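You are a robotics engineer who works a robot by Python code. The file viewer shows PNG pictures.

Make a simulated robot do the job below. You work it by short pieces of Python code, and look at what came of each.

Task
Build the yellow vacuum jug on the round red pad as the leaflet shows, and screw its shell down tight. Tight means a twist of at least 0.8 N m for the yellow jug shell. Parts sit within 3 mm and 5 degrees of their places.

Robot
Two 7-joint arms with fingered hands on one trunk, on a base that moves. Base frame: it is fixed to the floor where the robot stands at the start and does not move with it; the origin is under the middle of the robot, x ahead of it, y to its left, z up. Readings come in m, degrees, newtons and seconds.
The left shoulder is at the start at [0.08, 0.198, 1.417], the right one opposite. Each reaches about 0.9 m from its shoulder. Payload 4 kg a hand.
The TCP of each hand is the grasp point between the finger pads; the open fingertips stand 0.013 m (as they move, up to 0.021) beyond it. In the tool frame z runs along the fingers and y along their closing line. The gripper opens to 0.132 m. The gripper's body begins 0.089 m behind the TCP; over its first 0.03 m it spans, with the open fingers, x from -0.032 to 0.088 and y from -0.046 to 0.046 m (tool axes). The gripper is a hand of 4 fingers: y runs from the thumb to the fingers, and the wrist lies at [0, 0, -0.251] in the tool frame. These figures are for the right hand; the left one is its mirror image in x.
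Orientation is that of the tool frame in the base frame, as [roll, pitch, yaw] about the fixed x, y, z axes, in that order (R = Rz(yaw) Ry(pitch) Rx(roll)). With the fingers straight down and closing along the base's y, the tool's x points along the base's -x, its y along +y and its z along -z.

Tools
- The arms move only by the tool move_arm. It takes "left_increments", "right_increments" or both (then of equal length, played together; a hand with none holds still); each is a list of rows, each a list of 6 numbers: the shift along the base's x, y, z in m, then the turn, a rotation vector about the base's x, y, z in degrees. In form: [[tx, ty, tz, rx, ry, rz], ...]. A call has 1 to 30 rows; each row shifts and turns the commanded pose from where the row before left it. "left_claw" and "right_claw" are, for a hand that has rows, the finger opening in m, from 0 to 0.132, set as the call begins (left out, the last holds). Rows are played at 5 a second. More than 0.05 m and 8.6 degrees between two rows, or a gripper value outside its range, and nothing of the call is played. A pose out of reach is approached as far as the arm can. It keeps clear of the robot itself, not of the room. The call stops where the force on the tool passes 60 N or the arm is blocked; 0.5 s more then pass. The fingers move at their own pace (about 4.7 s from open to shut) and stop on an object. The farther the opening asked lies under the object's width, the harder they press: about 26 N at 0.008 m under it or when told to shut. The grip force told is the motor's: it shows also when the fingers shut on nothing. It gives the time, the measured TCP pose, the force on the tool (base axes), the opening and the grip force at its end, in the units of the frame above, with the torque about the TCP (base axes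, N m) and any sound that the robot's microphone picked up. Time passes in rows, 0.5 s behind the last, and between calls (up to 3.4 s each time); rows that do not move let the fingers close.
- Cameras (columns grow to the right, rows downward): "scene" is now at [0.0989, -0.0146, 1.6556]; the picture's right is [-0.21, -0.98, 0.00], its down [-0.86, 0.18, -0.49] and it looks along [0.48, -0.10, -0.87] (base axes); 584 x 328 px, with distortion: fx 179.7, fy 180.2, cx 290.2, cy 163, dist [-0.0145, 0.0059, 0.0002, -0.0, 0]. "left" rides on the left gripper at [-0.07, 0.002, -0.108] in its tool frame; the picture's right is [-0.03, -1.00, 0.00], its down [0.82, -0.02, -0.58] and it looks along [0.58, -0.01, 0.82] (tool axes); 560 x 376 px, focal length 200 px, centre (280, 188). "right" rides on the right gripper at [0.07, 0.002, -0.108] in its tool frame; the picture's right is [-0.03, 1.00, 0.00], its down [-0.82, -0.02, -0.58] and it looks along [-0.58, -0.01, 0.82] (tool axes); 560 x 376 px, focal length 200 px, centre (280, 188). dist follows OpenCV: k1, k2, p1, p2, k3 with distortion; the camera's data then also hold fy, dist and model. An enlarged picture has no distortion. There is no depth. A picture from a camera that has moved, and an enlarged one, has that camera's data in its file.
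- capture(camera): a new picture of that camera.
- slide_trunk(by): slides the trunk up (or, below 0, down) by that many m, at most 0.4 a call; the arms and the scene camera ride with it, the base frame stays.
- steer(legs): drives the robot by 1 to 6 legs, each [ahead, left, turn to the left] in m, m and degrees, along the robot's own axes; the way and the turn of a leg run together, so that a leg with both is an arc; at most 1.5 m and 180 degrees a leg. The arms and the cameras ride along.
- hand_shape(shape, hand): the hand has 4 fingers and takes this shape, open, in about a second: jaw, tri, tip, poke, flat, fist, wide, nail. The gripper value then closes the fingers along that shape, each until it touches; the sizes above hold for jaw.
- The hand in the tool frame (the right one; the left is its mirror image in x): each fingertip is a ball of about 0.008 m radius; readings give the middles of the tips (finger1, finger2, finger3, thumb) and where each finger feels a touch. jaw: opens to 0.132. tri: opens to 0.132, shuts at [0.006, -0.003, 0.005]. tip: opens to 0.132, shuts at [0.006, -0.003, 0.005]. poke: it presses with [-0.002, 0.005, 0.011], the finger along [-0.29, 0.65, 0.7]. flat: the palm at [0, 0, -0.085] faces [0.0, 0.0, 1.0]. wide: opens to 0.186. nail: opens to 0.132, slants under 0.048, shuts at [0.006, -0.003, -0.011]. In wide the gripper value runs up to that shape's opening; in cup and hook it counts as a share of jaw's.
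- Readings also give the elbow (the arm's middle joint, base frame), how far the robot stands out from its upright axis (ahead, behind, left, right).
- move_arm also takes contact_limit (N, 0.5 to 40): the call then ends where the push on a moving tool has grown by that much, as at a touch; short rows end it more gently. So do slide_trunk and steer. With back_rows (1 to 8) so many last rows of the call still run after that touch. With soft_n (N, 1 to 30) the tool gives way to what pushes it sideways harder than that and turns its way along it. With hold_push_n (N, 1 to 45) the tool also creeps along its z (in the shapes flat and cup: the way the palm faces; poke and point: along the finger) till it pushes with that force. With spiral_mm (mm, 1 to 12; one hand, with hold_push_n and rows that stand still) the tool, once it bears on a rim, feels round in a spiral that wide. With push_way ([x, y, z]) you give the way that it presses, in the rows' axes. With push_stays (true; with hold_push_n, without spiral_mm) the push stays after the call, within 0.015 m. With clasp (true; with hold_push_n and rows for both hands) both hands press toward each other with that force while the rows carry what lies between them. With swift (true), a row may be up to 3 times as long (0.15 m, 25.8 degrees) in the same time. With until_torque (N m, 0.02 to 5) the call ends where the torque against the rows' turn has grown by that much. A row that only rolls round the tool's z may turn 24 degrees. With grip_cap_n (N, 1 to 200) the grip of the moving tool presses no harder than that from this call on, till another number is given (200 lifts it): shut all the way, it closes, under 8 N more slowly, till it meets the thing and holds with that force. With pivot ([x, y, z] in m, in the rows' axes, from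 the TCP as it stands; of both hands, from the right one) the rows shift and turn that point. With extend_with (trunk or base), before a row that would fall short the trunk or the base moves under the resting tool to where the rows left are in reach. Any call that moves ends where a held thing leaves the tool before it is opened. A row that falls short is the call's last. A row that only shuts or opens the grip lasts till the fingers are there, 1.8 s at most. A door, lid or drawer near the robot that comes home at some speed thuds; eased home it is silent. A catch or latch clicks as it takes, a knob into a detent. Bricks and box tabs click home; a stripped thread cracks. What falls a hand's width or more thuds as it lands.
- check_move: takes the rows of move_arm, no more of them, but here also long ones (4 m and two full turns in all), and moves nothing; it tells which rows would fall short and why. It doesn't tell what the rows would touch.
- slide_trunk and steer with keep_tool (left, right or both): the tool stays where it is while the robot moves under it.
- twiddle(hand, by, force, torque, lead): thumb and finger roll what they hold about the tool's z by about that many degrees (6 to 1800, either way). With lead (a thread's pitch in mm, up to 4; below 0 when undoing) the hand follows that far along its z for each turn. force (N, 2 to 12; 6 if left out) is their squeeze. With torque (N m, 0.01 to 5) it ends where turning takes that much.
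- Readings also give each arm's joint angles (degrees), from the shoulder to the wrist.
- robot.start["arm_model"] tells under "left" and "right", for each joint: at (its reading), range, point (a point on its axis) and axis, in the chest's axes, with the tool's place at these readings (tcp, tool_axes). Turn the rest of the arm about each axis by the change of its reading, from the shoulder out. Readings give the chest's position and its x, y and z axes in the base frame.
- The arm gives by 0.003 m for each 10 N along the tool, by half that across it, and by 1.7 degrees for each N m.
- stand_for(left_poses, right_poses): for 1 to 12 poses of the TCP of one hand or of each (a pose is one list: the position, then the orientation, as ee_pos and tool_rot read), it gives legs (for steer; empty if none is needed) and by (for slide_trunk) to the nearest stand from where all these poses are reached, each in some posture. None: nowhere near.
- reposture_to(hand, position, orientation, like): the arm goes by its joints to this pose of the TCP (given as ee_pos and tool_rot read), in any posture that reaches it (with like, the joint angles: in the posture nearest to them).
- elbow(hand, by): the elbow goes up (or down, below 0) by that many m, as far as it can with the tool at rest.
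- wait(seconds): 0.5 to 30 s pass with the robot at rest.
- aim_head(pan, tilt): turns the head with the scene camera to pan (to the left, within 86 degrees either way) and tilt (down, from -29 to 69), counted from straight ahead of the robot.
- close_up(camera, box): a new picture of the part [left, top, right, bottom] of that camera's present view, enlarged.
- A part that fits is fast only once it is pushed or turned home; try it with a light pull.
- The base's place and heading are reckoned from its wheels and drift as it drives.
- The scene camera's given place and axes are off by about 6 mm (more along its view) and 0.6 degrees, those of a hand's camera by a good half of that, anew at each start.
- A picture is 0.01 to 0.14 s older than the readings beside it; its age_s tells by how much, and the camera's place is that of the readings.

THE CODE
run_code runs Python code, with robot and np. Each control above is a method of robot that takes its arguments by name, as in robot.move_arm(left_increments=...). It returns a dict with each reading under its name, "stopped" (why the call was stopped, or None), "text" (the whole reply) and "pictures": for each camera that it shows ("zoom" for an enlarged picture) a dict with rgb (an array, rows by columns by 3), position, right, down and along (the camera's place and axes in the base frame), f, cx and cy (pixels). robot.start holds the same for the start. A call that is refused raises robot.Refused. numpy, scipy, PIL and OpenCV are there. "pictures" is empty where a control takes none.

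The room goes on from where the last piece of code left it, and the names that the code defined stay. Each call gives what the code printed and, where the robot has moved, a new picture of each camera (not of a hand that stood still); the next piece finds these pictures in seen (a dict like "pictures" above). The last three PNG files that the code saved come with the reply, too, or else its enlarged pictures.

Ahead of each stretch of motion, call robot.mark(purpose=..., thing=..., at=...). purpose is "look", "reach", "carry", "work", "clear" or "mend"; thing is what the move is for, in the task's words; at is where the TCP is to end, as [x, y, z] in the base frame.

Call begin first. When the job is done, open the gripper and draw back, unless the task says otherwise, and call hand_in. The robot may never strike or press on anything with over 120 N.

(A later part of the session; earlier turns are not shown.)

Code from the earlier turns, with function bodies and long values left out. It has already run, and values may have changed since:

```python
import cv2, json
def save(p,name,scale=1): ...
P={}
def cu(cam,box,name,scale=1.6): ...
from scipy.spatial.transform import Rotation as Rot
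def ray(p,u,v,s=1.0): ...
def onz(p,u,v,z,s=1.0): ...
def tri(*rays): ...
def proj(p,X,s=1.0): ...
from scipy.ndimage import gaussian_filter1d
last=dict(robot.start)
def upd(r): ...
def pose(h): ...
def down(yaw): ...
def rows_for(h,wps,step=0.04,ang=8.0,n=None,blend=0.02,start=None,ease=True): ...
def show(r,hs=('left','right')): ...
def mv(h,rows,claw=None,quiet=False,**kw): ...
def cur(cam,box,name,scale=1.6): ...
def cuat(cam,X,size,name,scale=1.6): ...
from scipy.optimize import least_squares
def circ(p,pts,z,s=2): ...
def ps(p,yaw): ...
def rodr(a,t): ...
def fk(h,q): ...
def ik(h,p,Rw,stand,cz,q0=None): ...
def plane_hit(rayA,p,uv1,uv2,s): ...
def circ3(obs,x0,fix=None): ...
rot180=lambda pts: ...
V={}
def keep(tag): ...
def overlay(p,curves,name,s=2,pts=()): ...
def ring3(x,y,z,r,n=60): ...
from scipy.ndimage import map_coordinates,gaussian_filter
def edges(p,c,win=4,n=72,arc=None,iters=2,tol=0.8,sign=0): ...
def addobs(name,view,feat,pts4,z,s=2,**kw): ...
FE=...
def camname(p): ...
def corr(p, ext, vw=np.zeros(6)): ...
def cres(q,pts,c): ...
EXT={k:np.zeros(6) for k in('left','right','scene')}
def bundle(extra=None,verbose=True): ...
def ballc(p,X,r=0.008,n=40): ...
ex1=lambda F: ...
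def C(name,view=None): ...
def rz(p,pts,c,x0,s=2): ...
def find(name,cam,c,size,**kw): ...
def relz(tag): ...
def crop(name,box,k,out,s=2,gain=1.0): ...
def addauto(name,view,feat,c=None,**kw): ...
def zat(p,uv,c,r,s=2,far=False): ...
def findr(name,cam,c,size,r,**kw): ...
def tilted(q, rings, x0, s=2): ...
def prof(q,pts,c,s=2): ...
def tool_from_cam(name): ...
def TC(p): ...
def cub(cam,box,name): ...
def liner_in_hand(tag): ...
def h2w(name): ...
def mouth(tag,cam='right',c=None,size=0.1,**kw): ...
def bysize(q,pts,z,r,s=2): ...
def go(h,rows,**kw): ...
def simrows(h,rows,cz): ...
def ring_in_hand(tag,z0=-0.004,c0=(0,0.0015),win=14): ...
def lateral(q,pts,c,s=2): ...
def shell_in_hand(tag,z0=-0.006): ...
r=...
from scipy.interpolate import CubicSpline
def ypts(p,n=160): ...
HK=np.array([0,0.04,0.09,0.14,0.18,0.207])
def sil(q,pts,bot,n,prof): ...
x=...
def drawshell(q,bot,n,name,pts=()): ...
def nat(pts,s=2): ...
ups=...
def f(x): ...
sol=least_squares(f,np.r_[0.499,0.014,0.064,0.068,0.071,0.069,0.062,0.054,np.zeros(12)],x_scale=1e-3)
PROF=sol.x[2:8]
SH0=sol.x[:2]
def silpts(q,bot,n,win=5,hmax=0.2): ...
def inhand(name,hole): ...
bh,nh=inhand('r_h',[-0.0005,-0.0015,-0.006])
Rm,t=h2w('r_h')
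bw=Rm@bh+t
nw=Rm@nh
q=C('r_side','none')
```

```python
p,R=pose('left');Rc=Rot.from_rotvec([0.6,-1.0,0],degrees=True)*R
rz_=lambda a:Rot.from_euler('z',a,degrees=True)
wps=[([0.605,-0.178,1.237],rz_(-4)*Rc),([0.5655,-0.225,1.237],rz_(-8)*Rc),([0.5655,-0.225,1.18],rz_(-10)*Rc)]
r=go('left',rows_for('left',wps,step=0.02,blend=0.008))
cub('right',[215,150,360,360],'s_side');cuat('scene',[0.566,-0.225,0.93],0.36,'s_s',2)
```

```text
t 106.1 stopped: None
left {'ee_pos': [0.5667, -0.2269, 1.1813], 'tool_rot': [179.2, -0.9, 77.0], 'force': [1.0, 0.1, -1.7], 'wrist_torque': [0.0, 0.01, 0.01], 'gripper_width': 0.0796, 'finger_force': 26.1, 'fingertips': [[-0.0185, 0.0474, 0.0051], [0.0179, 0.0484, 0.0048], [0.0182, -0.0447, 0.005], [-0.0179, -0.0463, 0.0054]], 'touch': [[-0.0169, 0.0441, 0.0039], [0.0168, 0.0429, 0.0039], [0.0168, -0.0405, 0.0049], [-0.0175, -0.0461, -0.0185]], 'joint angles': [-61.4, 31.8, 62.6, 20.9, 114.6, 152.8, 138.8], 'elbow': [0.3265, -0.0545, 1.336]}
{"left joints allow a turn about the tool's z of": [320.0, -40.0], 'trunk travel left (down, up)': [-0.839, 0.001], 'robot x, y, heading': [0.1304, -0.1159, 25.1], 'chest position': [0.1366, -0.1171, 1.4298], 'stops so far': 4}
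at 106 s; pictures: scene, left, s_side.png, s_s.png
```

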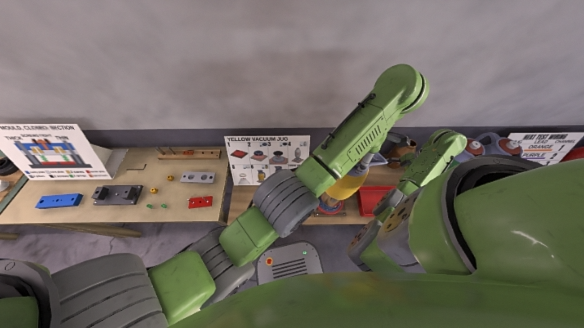

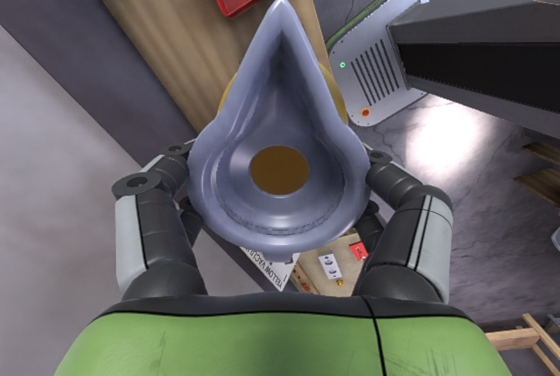

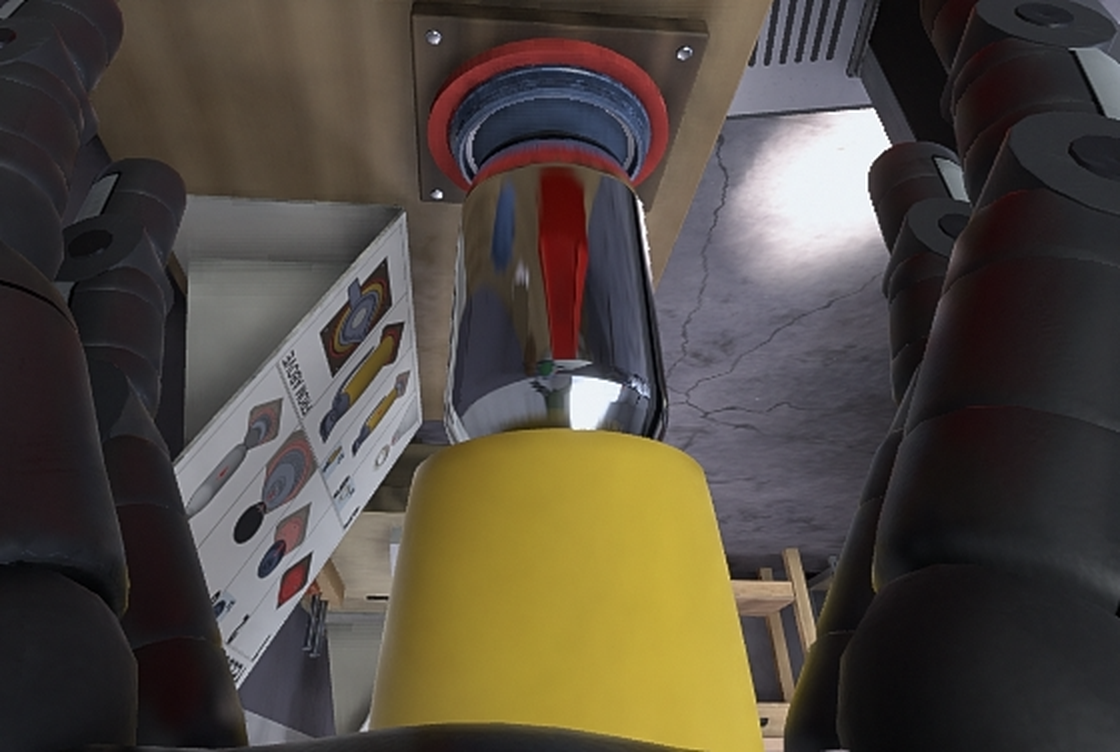

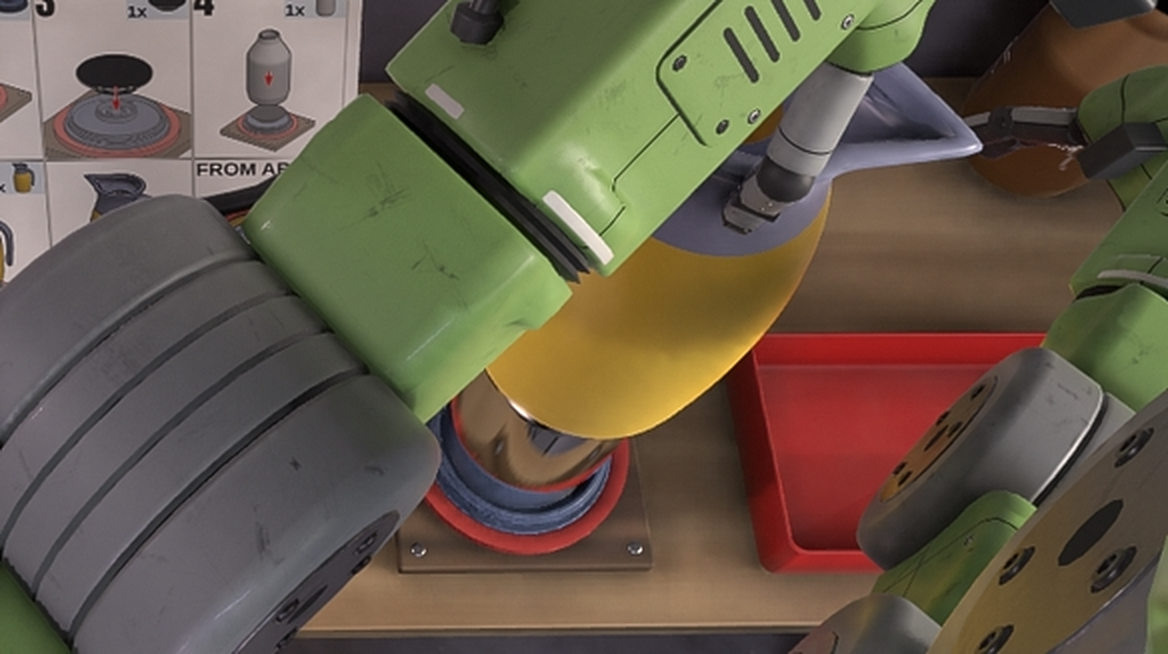

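```python
keep('s')
qR=C('R_pad','none');bR=np.array([0.5685,-0.224]);_,cR=edges(qR,FE['pad'],win=8,arc=[(10,170)],iters=3)
SCR=np.array([onz(qR,u,v,0.7186,2) for u,v in [(220,86),(865,63),(373,551),(755,545)]]);print(SCR,SCR.mean(0));PAD=np.array(FE['pad'])
ang=np.mean([(np.degrees(np.arctan2(*(s-SCR.mean(0))[1::-1]))-45)%90 for s in SCR]);rad=np.mean(np.linalg.norm((SCR-SCR.mean(0))[:,:2],axis=1));print(ang,rad,PAD)
SCR=np.array([[PAD[0]+rad*np.cos(np.radians(ang+45+90*k)),PAD[1]+rad*np.sin(np.radians(ang+45+90*k)),0.7186] for k in range(4)])  # far-left, near-left, near-right, far-right
RING=np.array([0.5656,-0.2252,0.9713,0.0298])
def ed(name,c,**kw):
    return edges(P[name],c,**kw)[0]
c,rr,_=circ(P['r_s'],[(592,445),(685,447),(637,407),(640,486)],0.9713);e_ring=ed('r_s',[*c,0.9713,rr],win=2.5,arc=[(330,180)])
c,rr,_=circ(P['T_s'],[(308,335),(856,390),(570,102),(600,614)],0.7268);e_pad=ed('T_s',[*c,0.7268,rr],win=4,arc=[(340,170)])
a_pts=nat([(567,370),(575,440),(600,490),(640,537),(720,567),(790,543),(825,495),(850,430),(857,370),(848,315),(572,320)])
def f(x):
    e=x[:6];v=x[6:].reshape(3,6);qs=[corr(P[n],e,w) for n,w in zip(['r_s','T_s','a_shell'],v)]
    return np.r_[cres(qs[0],e_ring,RING)/0.0005,(proj(qs[0],SCR[[0,1,2]],2)-[(478,484),(491,648),(667,647)]).ravel()/0.7,cres(qs[1],e_pad,PAD)/0.0005,(proj(qs[1],SCR,2)-[(301,128),(344,614),(871,609),(789,123)]).ravel()/1.5,
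      sil(qs[2],a_pts,np.array([0.4992,0.0144,0.7025]),np.array([0,0,1.]),PROF)/0.0015,(proj(qs[2],SCR[[0,1]],2)-[(1035,293),(1059,549)]).ravel()/1.0,e/np.r_[[0.006]*3,[0.01]*3],(v/np.r_[[0.0007]*3,[0.0017]*3]).ravel()]
sol=least_squares(f,np.zeros(24),x_scale=1e-3);EXT['scene']=sol.x[:6];print(sol.x[:3]*1000,np.degrees(sol.x[3:6]),np.std(sol.fun))
def anchor(name,arc):
    # camera corrected so that the pad's rim falls on its known place
    q=C(name,'none');img=np.asarray(q['rgb']).astype(float);pts=[];X=[]
    for s in SCR:
        u,v=proj(q,s)[0];w=int(round(0.008*q['f']/((s-q['position'])@q['along'])))+1;iu,iv=int(round(u)),int(round(v))
        if not(w<iu<img.shape[1]-w-1 and w<iv<img.shape[0]-w-1): continue
        pa=img[iv-w:iv+w+1,iu-w:iu+w+1];bd=np.r_[pa[0],pa[-1],pa[:,0],pa[:,-1]]
        if bd.std(0).max()>16: continue
        m=(pa[...,2]-np.median(bd[:,2])>22).astype(float)
        if 0.08<m.mean()<0.5: yy,xx=np.mgrid[-w:w+1,-w:w+1];pts.append([iu+(m*xx).sum()/m.sum(),iv+(m*yy).sum()/m.sum()]);X.append(s)
    pts=np.array(pts);X=np.array(X);p=P[name]
    g=lambda v:np.r_[((proj(corr(p,EXT[p['cam']],v),X)-pts).ravel()/0.4 if len(X) else []),v/np.r_[[0.0007]*3,[0.002]*3]]
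    so=least_squares(g,np.zeros(6),x_scale=1e-3);print(name,'screws',len(X),so.x[:3]*1000,np.degrees(so.x[3:]),np.round(so.fun[:-6],1));return corr(p,EXT[p['cam']],so.x)
def fitshell(tag,bot0):
    qs=[anchor(tag+'_side',None),anchor(tag+'_s',None)];p,R=pose('left');hole=p+R.apply([0,0.0015,0.006]);x=np.r_[bot0,0,0]
    def bn(x):
        n=np.array([x[3],x[4],1.]);return x[:3],n/np.linalg.norm(n)
    for win in (6,3):
        pts=[silpts(q,*bn(x),win=win) for q in qs]
        g=lambda x:np.r_[np.concatenate([sil(q,pt,*bn(x),PROF) for q,pt in zip(qs,pts) if len(pt)])/0.001,(bn(x)[0]+0.243*bn(x)[1]-hole)/0.0007]
        so=least_squares(g,x,loss='soft_l1',x_scale=[1e-3]*3+[0.01]*2);x=so.x
    b,n=bn(x);print('bottom',b,'tilt',np.degrees(n[:2]),'hole',b+0.243*n,'hand',hole,[len(t) for t in pts],np.std(so.fun))
    for i,q in enumerate(qs): drawshell(q,b,n,'t%d'%(i+1),pts[i])
    return b,n
b,n=fitshell('s',[0.566,-0.226,0.932])
```

```text
[[ 0.6541 -0.2781  0.7186]
 [ 0.5149 -0.3111  0.7186]
 [ 0.6218 -0.1383  0.7186]
 [ 0.4818 -0.1714  0.7186]] [ 0.5682 -0.2247  0.7186]
13.238186508146523 0.10146651832326103 [ 0.5676 -0.225   0.7265  0.0762]
[1.242  2.7411 0.6528] [ 0.3752 -0.049   0.247 ] 0.4282714151307244
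s_side screws 2 [-0.1268  0.8901 -0.2   ] [ 0.1218 -0.0535  0.0301] [-1.9 -1.1  1.8  1.5]
s_s screws 0 [0. 0. 0.] [0. 0. 0.] []
bottom [ 0.5666 -0.2261  0.9323] tilt [ 0.3917 -1.0188] hole [ 0.5682 -0.2304  1.1752] hand [ 0.5683 -0.2272  1.1753] [68, 48] 0.6109727796409008
at 106 s; pictures: t1.png, t2.png
```

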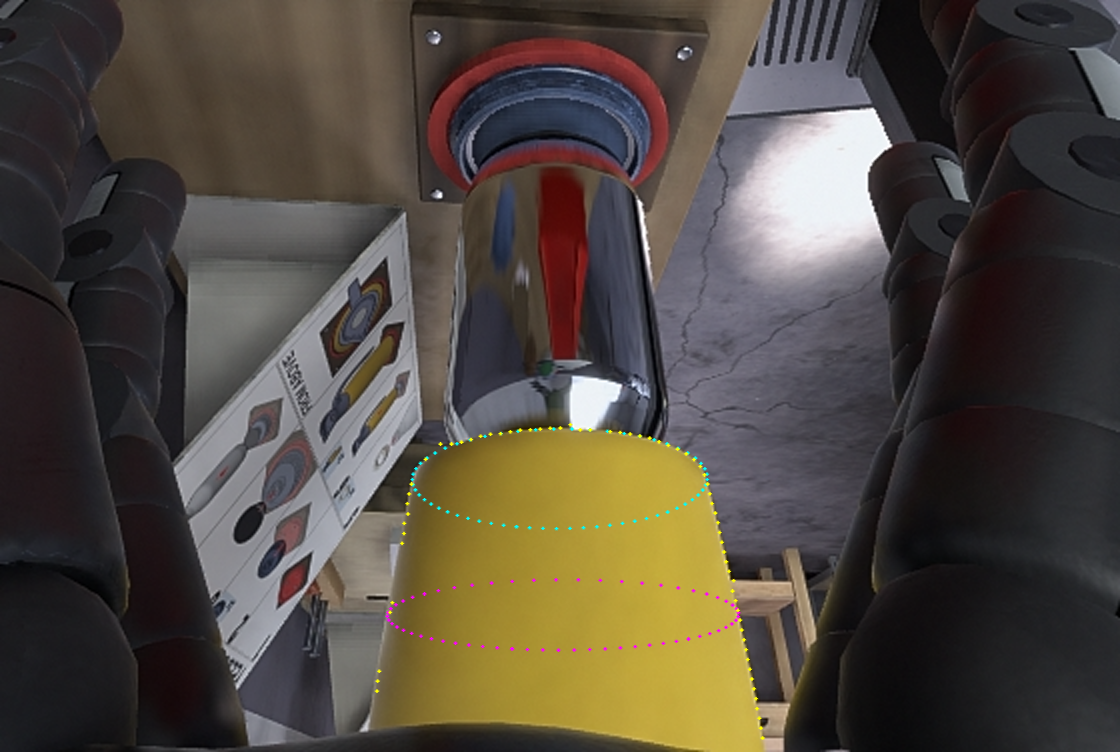

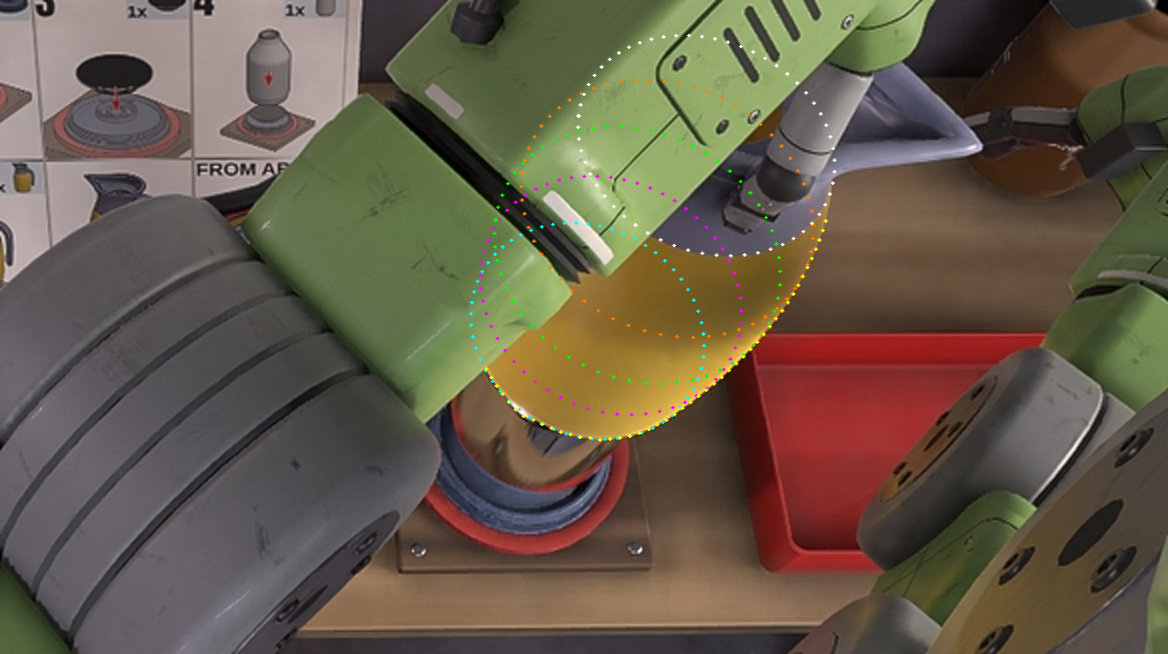

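```python
rows=[[-0.001,0.0012,-0.004,-0.18,-0.18,0],[-0.001,0.0013,-0.008,-0.18,-0.18,0]]+[[0,0,-0.009,0,0,0]]*6+[[0,0,-0.005,0,0,0]]
r=go('left',rows)
cub('right',[215,150,360,360],'t_side');cuat('scene',[0.566,-0.225,0.88],0.33,'t_s',2)
b,n=fitshell('t',[0.566,-0.225,last['left_ee_pos'][2]-0.249])
```

```text
t 108.4 stopped: None
left {'ee_pos': [0.5625, -0.2232, 1.1091], 'tool_rot': [178.6, -0.6, 77.0], 'force': [-0.5, -0.3, -1.4], 'wrist_torque': [-0.05, 0.04, 0.01], 'gripper_width': 0.0794, 'finger_force': 25.8, 'fingertips': [[-0.0185, 0.0474, 0.0051], [0.0177, 0.0469, 0.0054], [0.0182, -0.0447, 0.005], [-0.0194, -0.0473, 0.0048]], 'touch': [[-0.0169, 0.0434, 0.0037], [0.0175, 0.0436, 0.0034], [0.0165, -0.0402, 0.0041], [-0.017, -0.0461, -0.0192]], 'joint angles': [-61.4, 24.4, 53.9, 34.3, 121.2, 144.8, 145.5], 'elbow': [0.3164, -0.0459, 1.2772]}
{"left joints allow a turn about the tool's z of": [330.0, -40.0], 'trunk travel left (down, up)': [-0.839, 0.001], 'robot x, y, heading': [0.1304, -0.1159, 25.1], 'chest position': [0.1365, -0.1168, 1.4297], 'stops so far': 4}
t_side screws 1 [-0.2849  0.4761  0.427 ] [0.1227 0.0473 0.0292] [0.1 0.6]
t_s screws 1 [0.0788 0.022  0.0187] [ 0.0078 -0.0374  0.011 ] [-0.  -0.1]
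bottom [ 0.5651 -0.225   0.8617] tilt [-0.3944 -0.1372] hole [ 0.5634 -0.2256  1.1047] hand [ 0.5641 -0.2235  1.1031] [95, 48] 0.5811454053781518
at 108 s; pictures: scene, left, t_s.png, t1.png, t2.png
```

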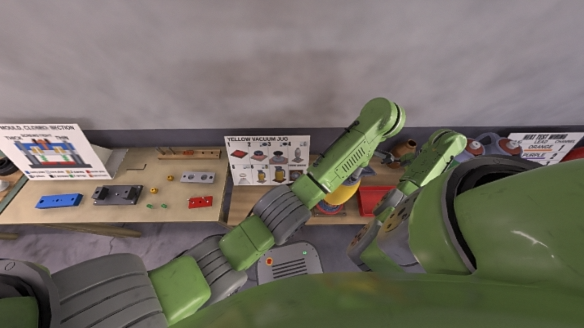

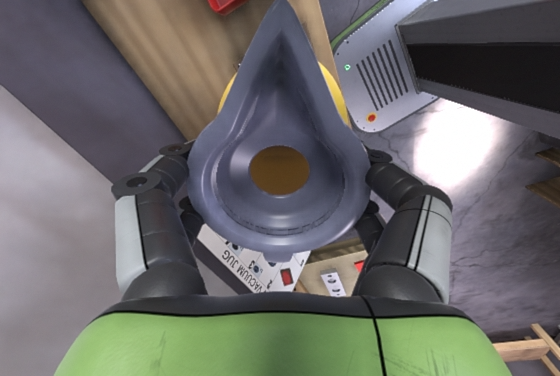

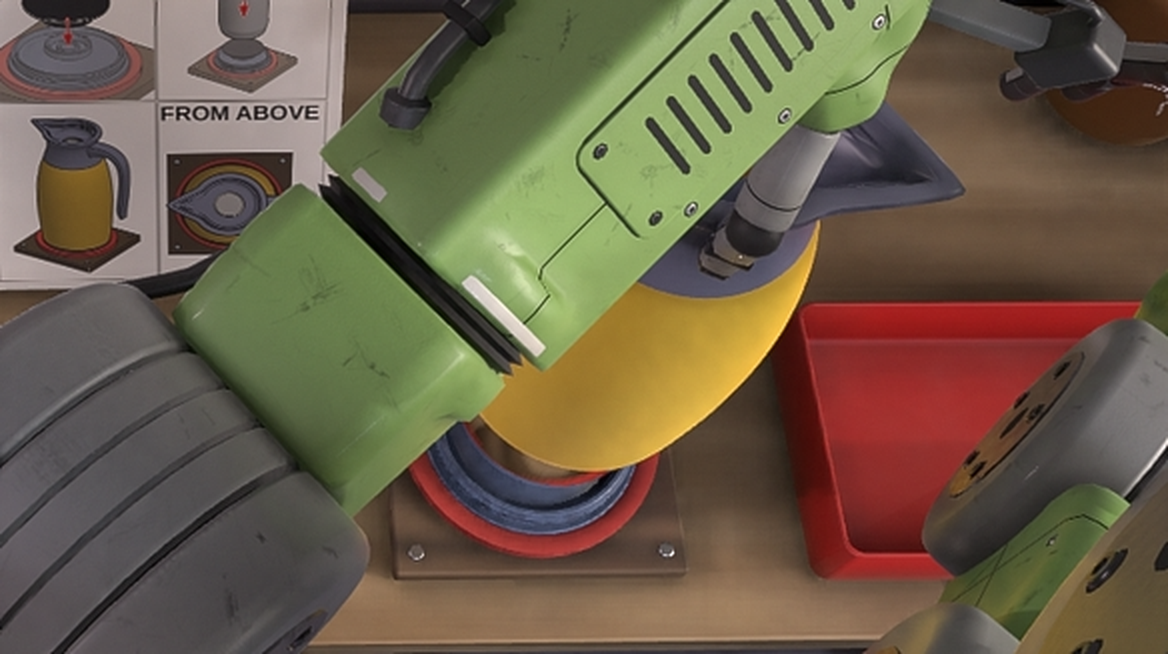

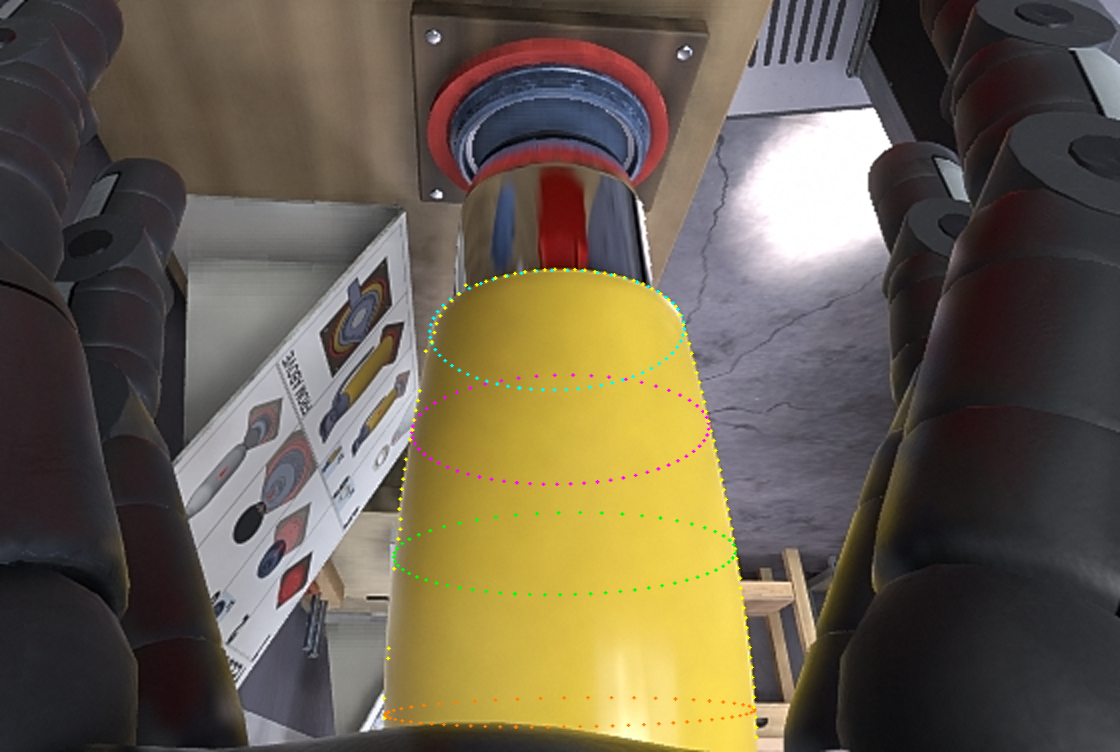

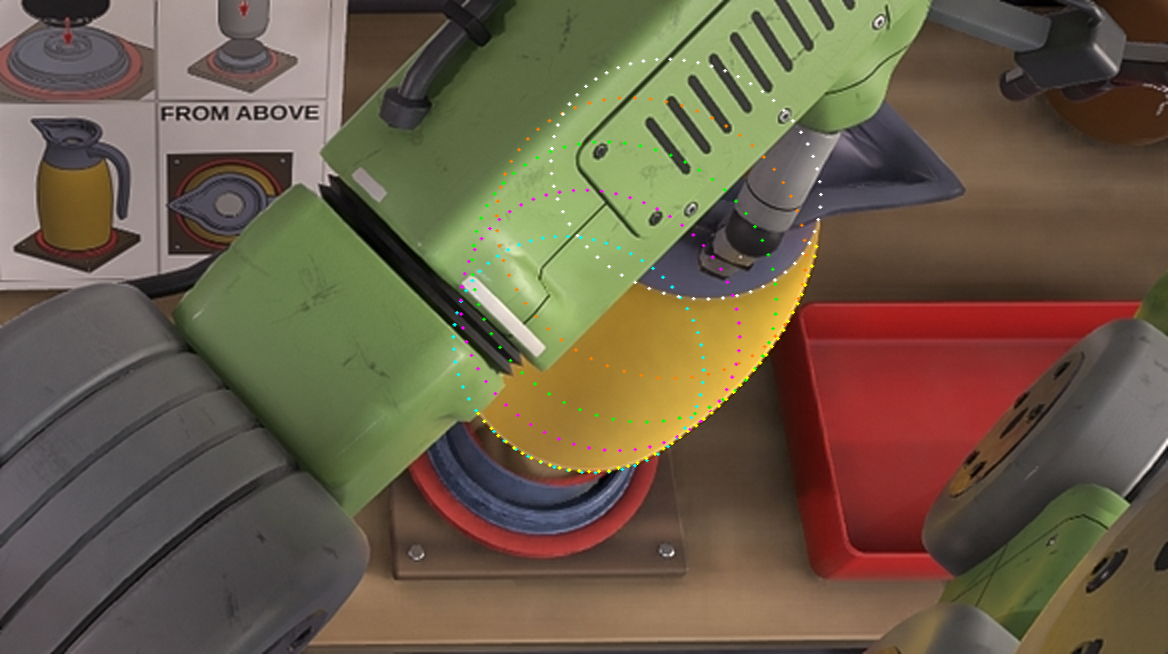

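```python
rows=[[0.001,0,-0.005,0,0.1,0],[0.001,-0.0003,-0.010,0,0.1,0]]+[[0,0,-0.011,0,0,0]]*7+[[0,0,-0.009,0,0,0],[0,0,-0.005,0,0,0]]
r=go('left',rows)
cub('right',[215,150,360,360],'u_side');cuat('scene',[0.566,-0.225,0.85],0.3,'u_s',2);cub('left',[225,125,335,215],'u_h')
b,n=fitshell('u',[0.566,-0.225,last['left_ee_pos'][2]-0.249])
```

```text
t 110.9 stopped: None
left {'ee_pos': [0.5654, -0.2236, 1.0026], 'tool_rot': [178.8, -0.6, 76.9], 'force': [-0.6, -0.7, -2.6], 'wrist_torque': [-0.05, 0.02, -0.02], 'gripper_width': 0.0794, 'finger_force': 26.5, 'fingertips': [[-0.0185, 0.0474, 0.0051], [0.0184, 0.0474, 0.0048], [0.0182, -0.0447, 0.005], [-0.0194, -0.0473, 0.0048]], 'touch': [[-0.0167, 0.0438, 0.0032], [0.0174, 0.0431, 0.0035], [0.0166, -0.0414, 0.0045], [-0.0169, -0.0462, -0.0191]], 'joint angles': [-61.2, 25.1, 34.9, 42.4, 134.1, 126.5, 158.3], 'elbow': [0.3115, -0.0401, 1.229]}
{"left joints allow a turn about the tool's z of": [340.0, -10.0], 'trunk travel left (down, up)': [-0.839, 0.001], 'robot x, y, heading': [0.1304, -0.1159, 25.1], 'chest position': [0.1366, -0.1169, 1.4297], 'stops so far': 4}
u_side screws 2 [-0.106   0.8922 -0.3471] [ 0.1057 -0.0665  0.0281] [-2.2 -1.2  2.   1.5]
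u_s screws 1 [-0.001  -0.0357  0.008 ] [-0.0166 -0.0006 -0.0049] [0. 0.]
bottom [ 0.5674 -0.2246  0.7542] tilt [-0.0408 -0.4328] hole [ 0.5672 -0.2264  0.9972] hand [ 0.567  -0.2239  0.9966] [97, 48] 0.49242329922992695
at 111 s; pictures: scene, left, u_h.png, t1.png, t2.png
```

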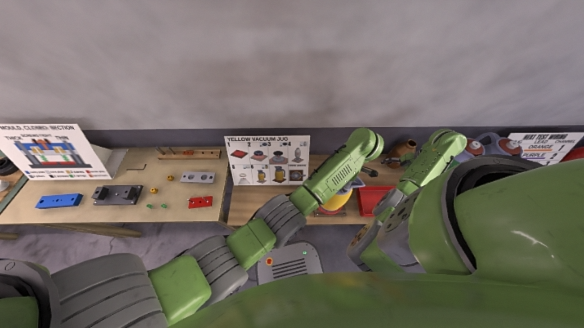

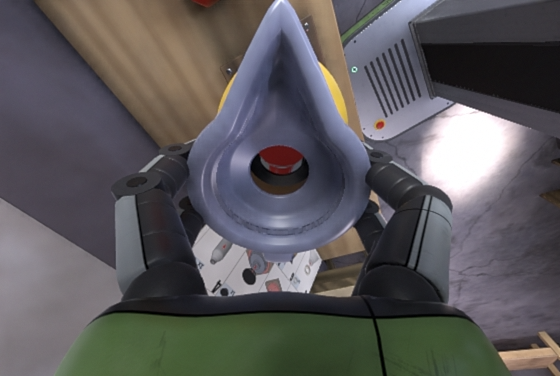

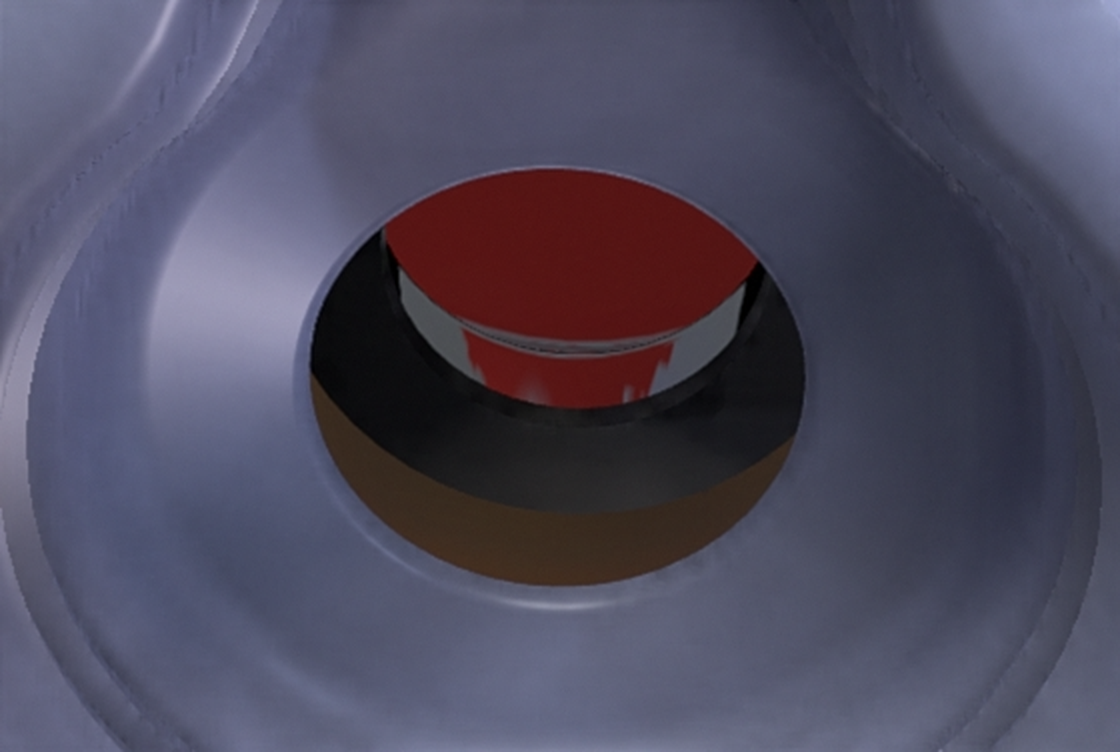

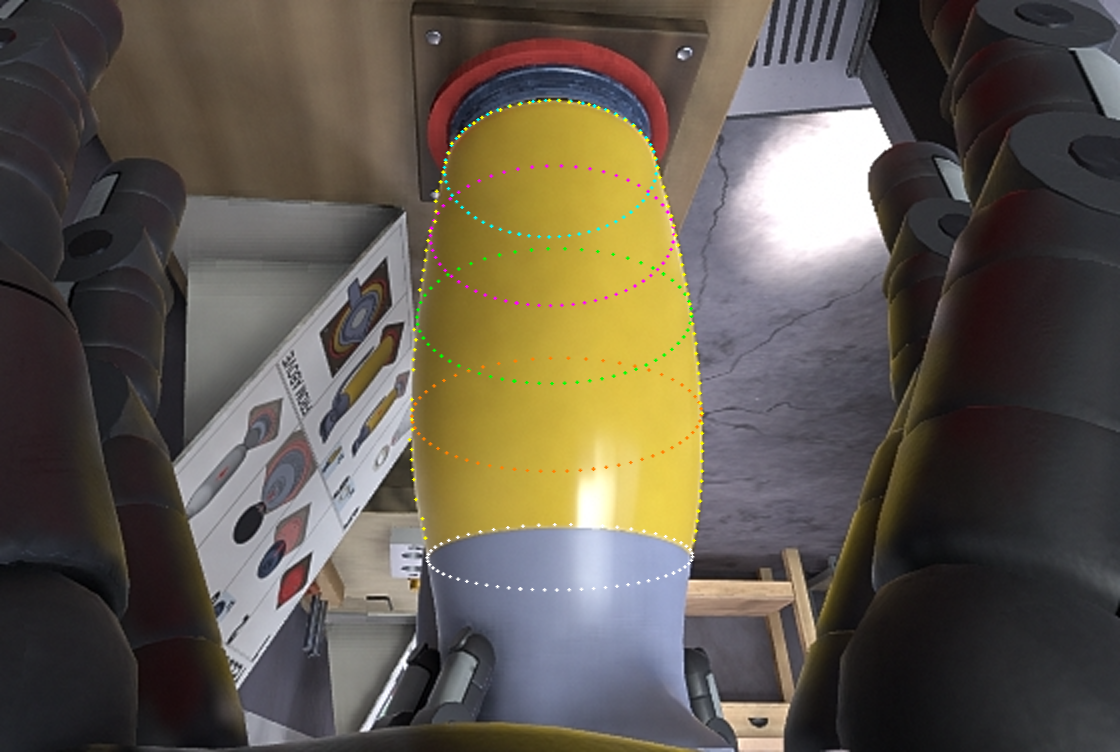

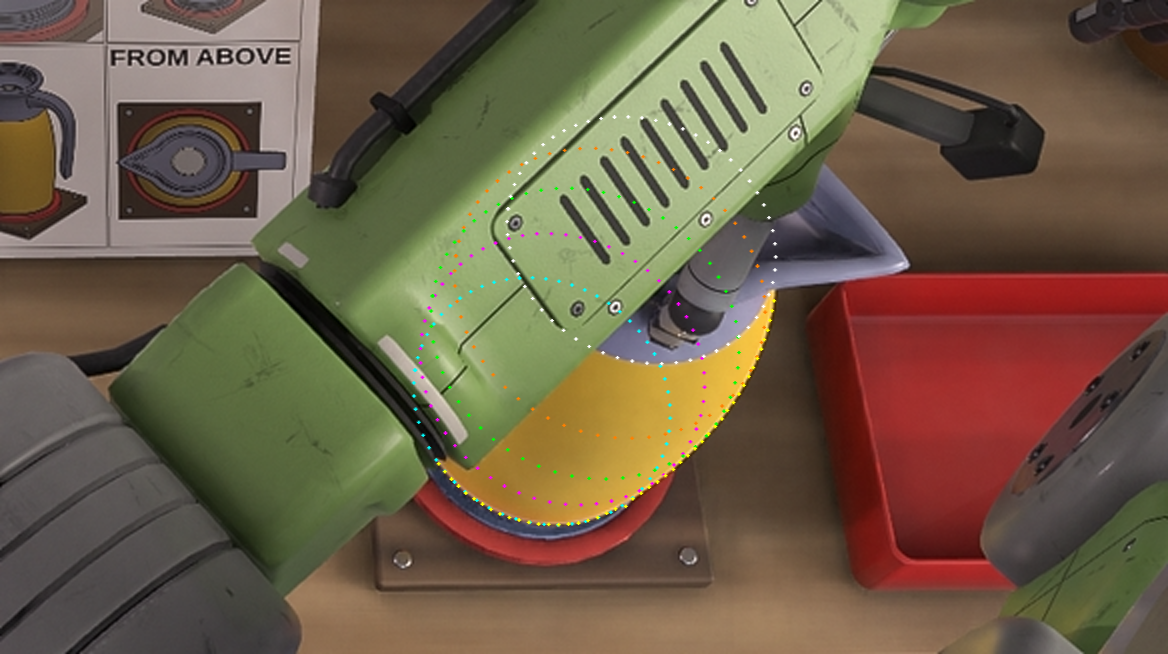

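```python
qt=TC(P['u_h'])
print('ring',circ3([(qt,[(312,372),(370,445),(450,492),(570,514),(680,499),(795,436)],2)],[0,0,-0.0315,0.0298],{2:-0.0315,3:0.0298}),circ(qt,[(312,372),(370,445),(450,492),(570,514),(680,499),(795,436)],-0.0315))
print('hole',circ(qt,[(310,368),(806,375),(555,168),(560,586)],-0.006))
print('hole low',circ(qt,[(310,368),(806,375),(560,586),(380,520),(740,520)],-0.008))
cub('right',[245,155,325,215],'u_foot');q=anchor('u_foot',None)
overlay(q,[ring3(*PAD),ring3(0.5662,-0.225,0.7282,0.0638),ring3(0.5662,-0.225,0.7542,0.064)],'t1')
```

```text
ring (array([-0.    ,  0.0007, -0.0315,  0.0298]), 0.21) (array([0.0003, 0.0006]), 0.0296, 0.00021)
hole (array([-0.0004, -0.001 ]), 0.0205, 0.00027)
hole low (array([ 0.0004, -0.001 ]), 0.0211, 5e-05)
u_foot screws 2 [-0.6676  1.5985 -1.0182] [ 0.1236  0.0165 -0.0028] [-1.4 -0.1  1.4  0.2]
at 111 s; pictures: u_foot.png, t1.png
```

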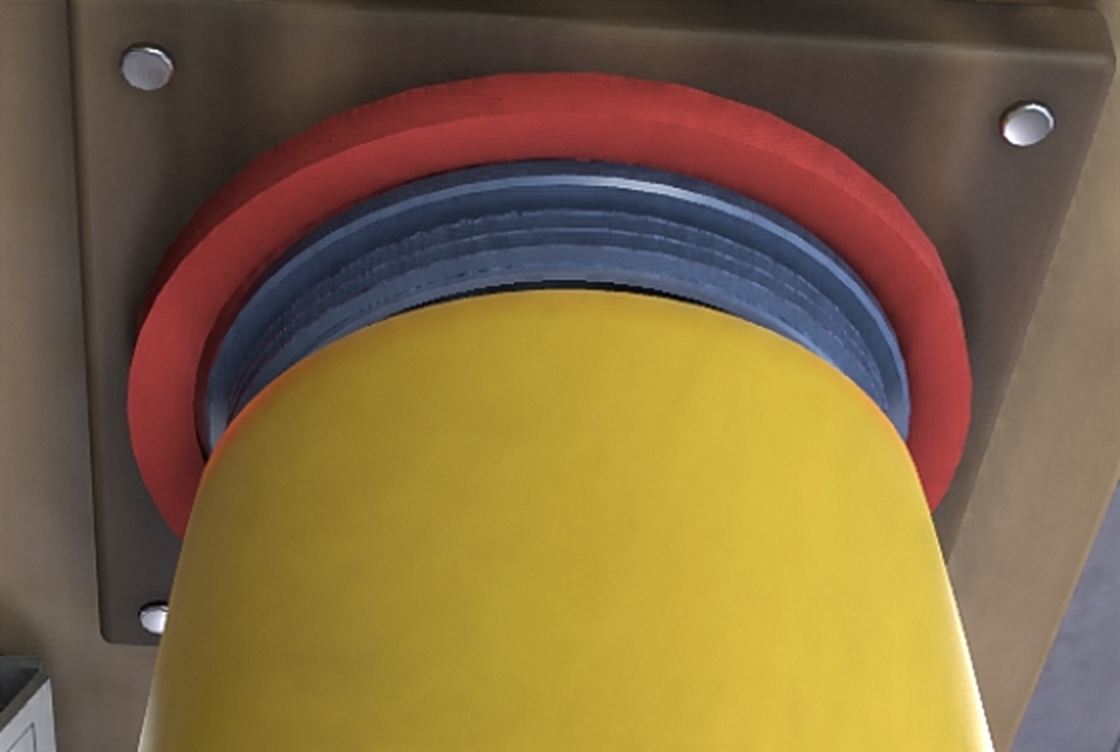

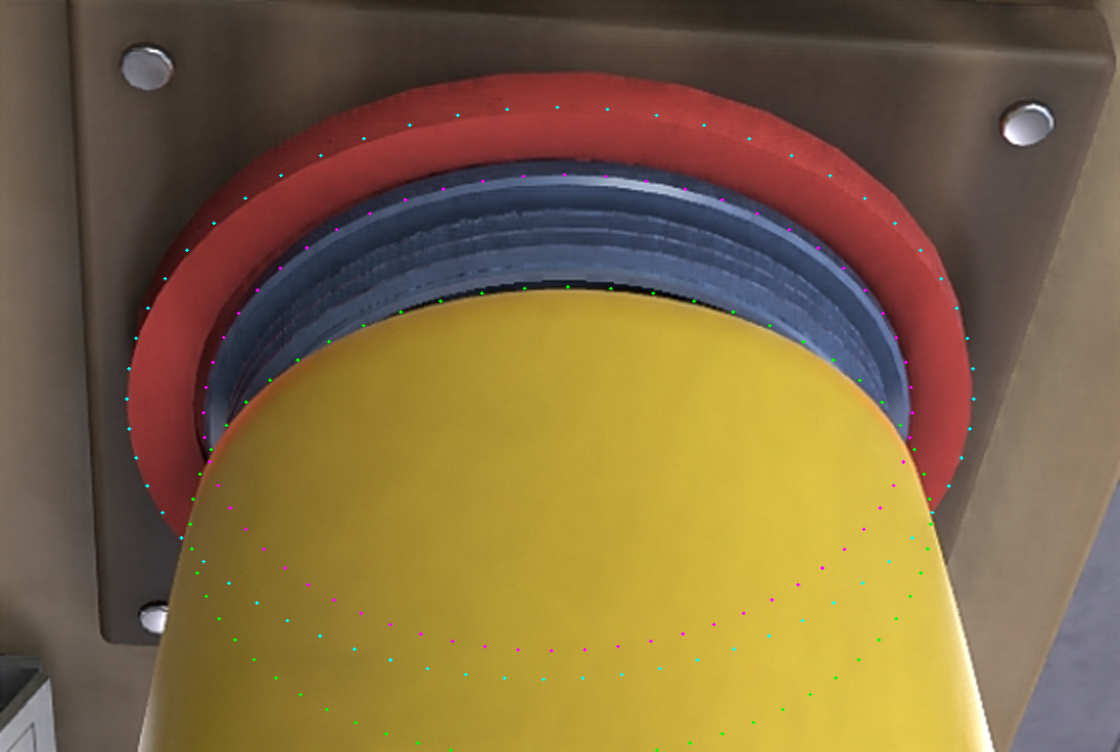

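```python
r=mv('left',[[-0.001,0,-0.003,0,0,0],[0,0,-0.003,0,0,0]]+[[0,0,-0.0015,0,0,0]]*14,contact_limit=5)
def look(tag):
    cub('right',[215,150,360,360],tag+'_side');cuat('scene',[0.566,-0.225,0.85],0.3,tag+'_s',2)
    b,n=fitshell(tag,[0.566,-0.225,last['left_ee_pos'][2]-0.249])
    cub('right',[245,155,325,215],tag+'_foot');cub('left',[225,125,335,215],tag+'_h');return b,n
b,n=look('v')
```

```text
t 113.4 stopped: stopped in row 10 (left hand): the force on the tool changed by as much as was asked; the commanded pose now lies on the row's line, as far along as the tool got
left {'ee_pos': [0.5645, -0.2228, 0.99], 'tool_rot': [178.7, -0.5, 76.9], 'force': [-0.9, -0.2, 0.0], 'wrist_torque': [-0.05, -0.02, -0.01], 'gripper_width': 0.0794, 'finger_force': 26.6, 'fingertips': [[-0.0185, 0.0474, 0.0051], [0.0186, 0.0475, 0.0055], [0.0182, -0.0447, 0.005], [-0.0194, -0.0473, 0.0048]], 'touch': [[-0.0167, 0.0432, 0.0035], [0.0167, 0.0428, 0.0039], [0.0172, -0.0403, 0.0041], [-0.0175, -0.0462, -0.0197]], 'joint angles': [-61.2, 25.2, 33.0, 42.9, 135.6, 124.2, 159.8], 'elbow': [0.3082, -0.0391, 1.2203]}
{"left joints allow a turn about the tool's z of": [340.0, -10.0], 'trunk travel left (down, up)': [-0.84, 0.0], 'robot x, y, heading': [0.1304, -0.1159, 25.1], 'chest position': [0.1363, -0.1168, 1.4297], 'stops so far': 4, 'stopped in row 10 (left hand)': "the force on the tool changed by as much as was asked; the commanded pose now lies on the row's line, as far along as the tool got"}
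v_side screws 2 [-0.123   0.8996 -0.3962] [ 0.1006 -0.0642  0.0261] [-2.4 -1.2  2.2  1.4]
v_s screws 1 [-0.0009 -0.0324  0.0072] [-0.0151 -0.0006 -0.0044] [0. 0.]
bottom [ 0.5673 -0.2251  0.7423] tilt [-0.1382 -0.2075] hole [ 0.5667 -0.226   0.9853] hand [ 0.5661 -0.2231  0.984 ] [94, 44] 0.5030581690975674
at 113 s; pictures: scene, left, t2.png, v_foot.png, v_h.png
```

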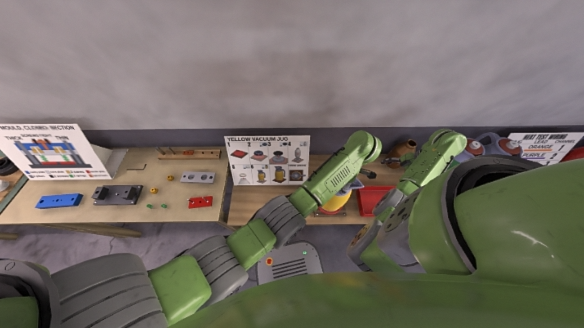

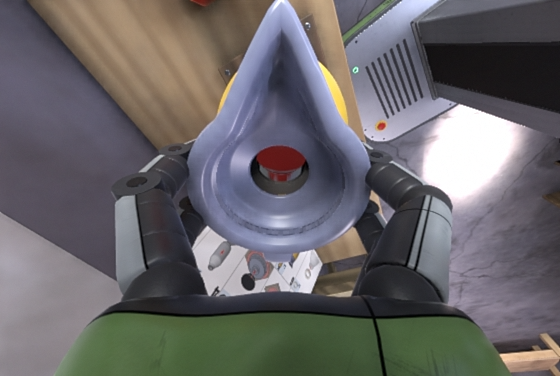

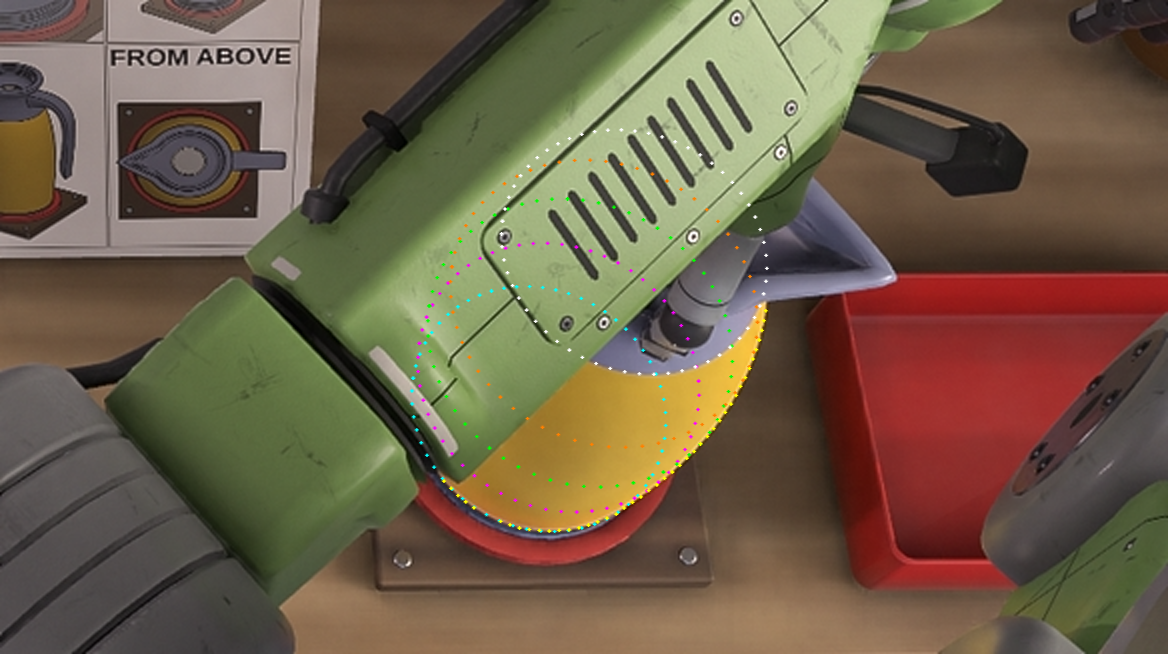

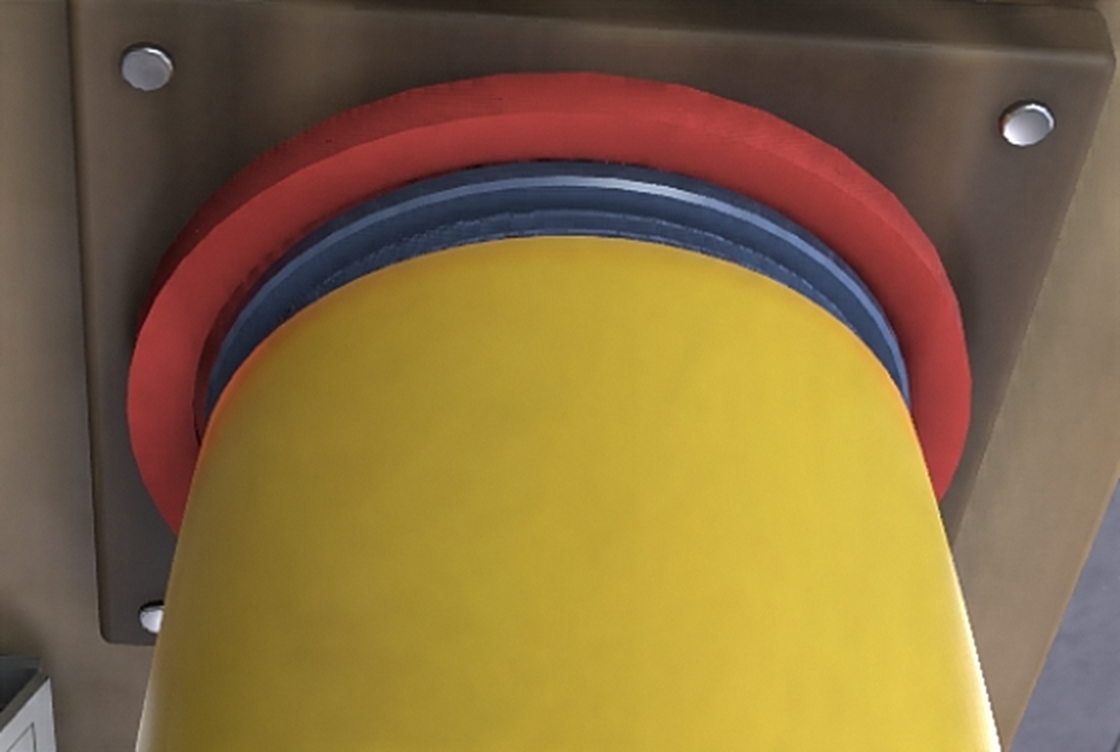

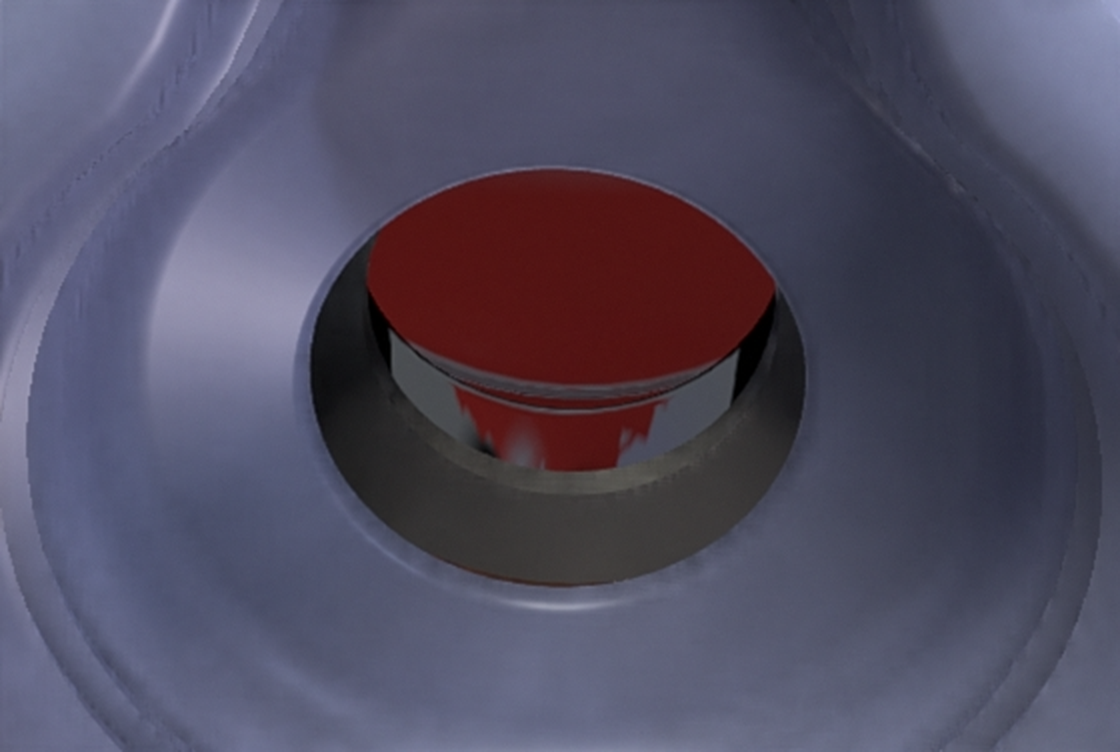

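```python
robot.mark(purpose='work',thing='yellow jug shell',at=[0.566,-0.225,0.977])
def screw(deg,step=8.0,tq=0.5,push=5,off=(0,0.0012,0),**kw):
    p,R=pose('left');pv=R.apply(off);n=int(np.ceil(abs(deg)/step))
    return mv('left',[[0,0,0,0,0,-deg/n]]*n,hold_push_n=push,push_way=[0,0,-1],until_torque=tq,pivot=[float(pv[0]),float(pv[1]),0.0],**kw)
r=screw(96,step=6)
b,n=look('w')
```

```text
t 117.0 stopped: None
left {'ee_pos': [0.5656, -0.2225, 0.9889], 'tool_rot': [178.4, -0.4, -19.0], 'force': [1.5, -0.7, 2.2], 'wrist_torque': [-0.01, -0.08, 0.15], 'gripper_width': 0.0792, 'finger_force': 25.4, 'fingertips': [[-0.0185, 0.0474, 0.0051], [0.0186, 0.0475, 0.0055], [0.0182, -0.0447, 0.005], [-0.0194, -0.0473, 0.0048]], 'touch': [[-0.0167, 0.0436, 0.0045], [0.0173, 0.044, 0.0048], [0.0172, -0.0407, 0.0043], [-0.017, -0.0461, -0.0188]], 'joint angles': [-60.0, 23.4, 41.1, 33.3, 140.7, 119.5, 65.7], 'elbow': [0.3125, -0.0387, 1.234]}
{"left joints allow a turn about the tool's z of": [240.0, -110.0], 'trunk travel left (down, up)': [-0.84, 0.0], 'robot x, y, heading': [0.1304, -0.116, 25.1], 'chest position': [0.1362, -0.1173, 1.4297], 'stops so far': 4}
w_side screws 2 [-0.1395  0.91   -0.3267] [ 0.112  -0.0664  0.0385] [-2.2 -1.3  2.   1.6]
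w_s screws 1 [ 0.0203 -0.0259  0.0121] [-0.0127 -0.0106 -0.0014] [ 0. -0.]
bottom [ 0.5675 -0.2253  0.7414] tilt [-0.4096  0.0146] hole [ 0.5657 -0.2253  0.9844] hand [ 0.5651 -0.2241  0.9829] [92, 44] 0.440484702533112
at 117 s; pictures: scene, left, t2.png, w_foot.png, w_h.png
```

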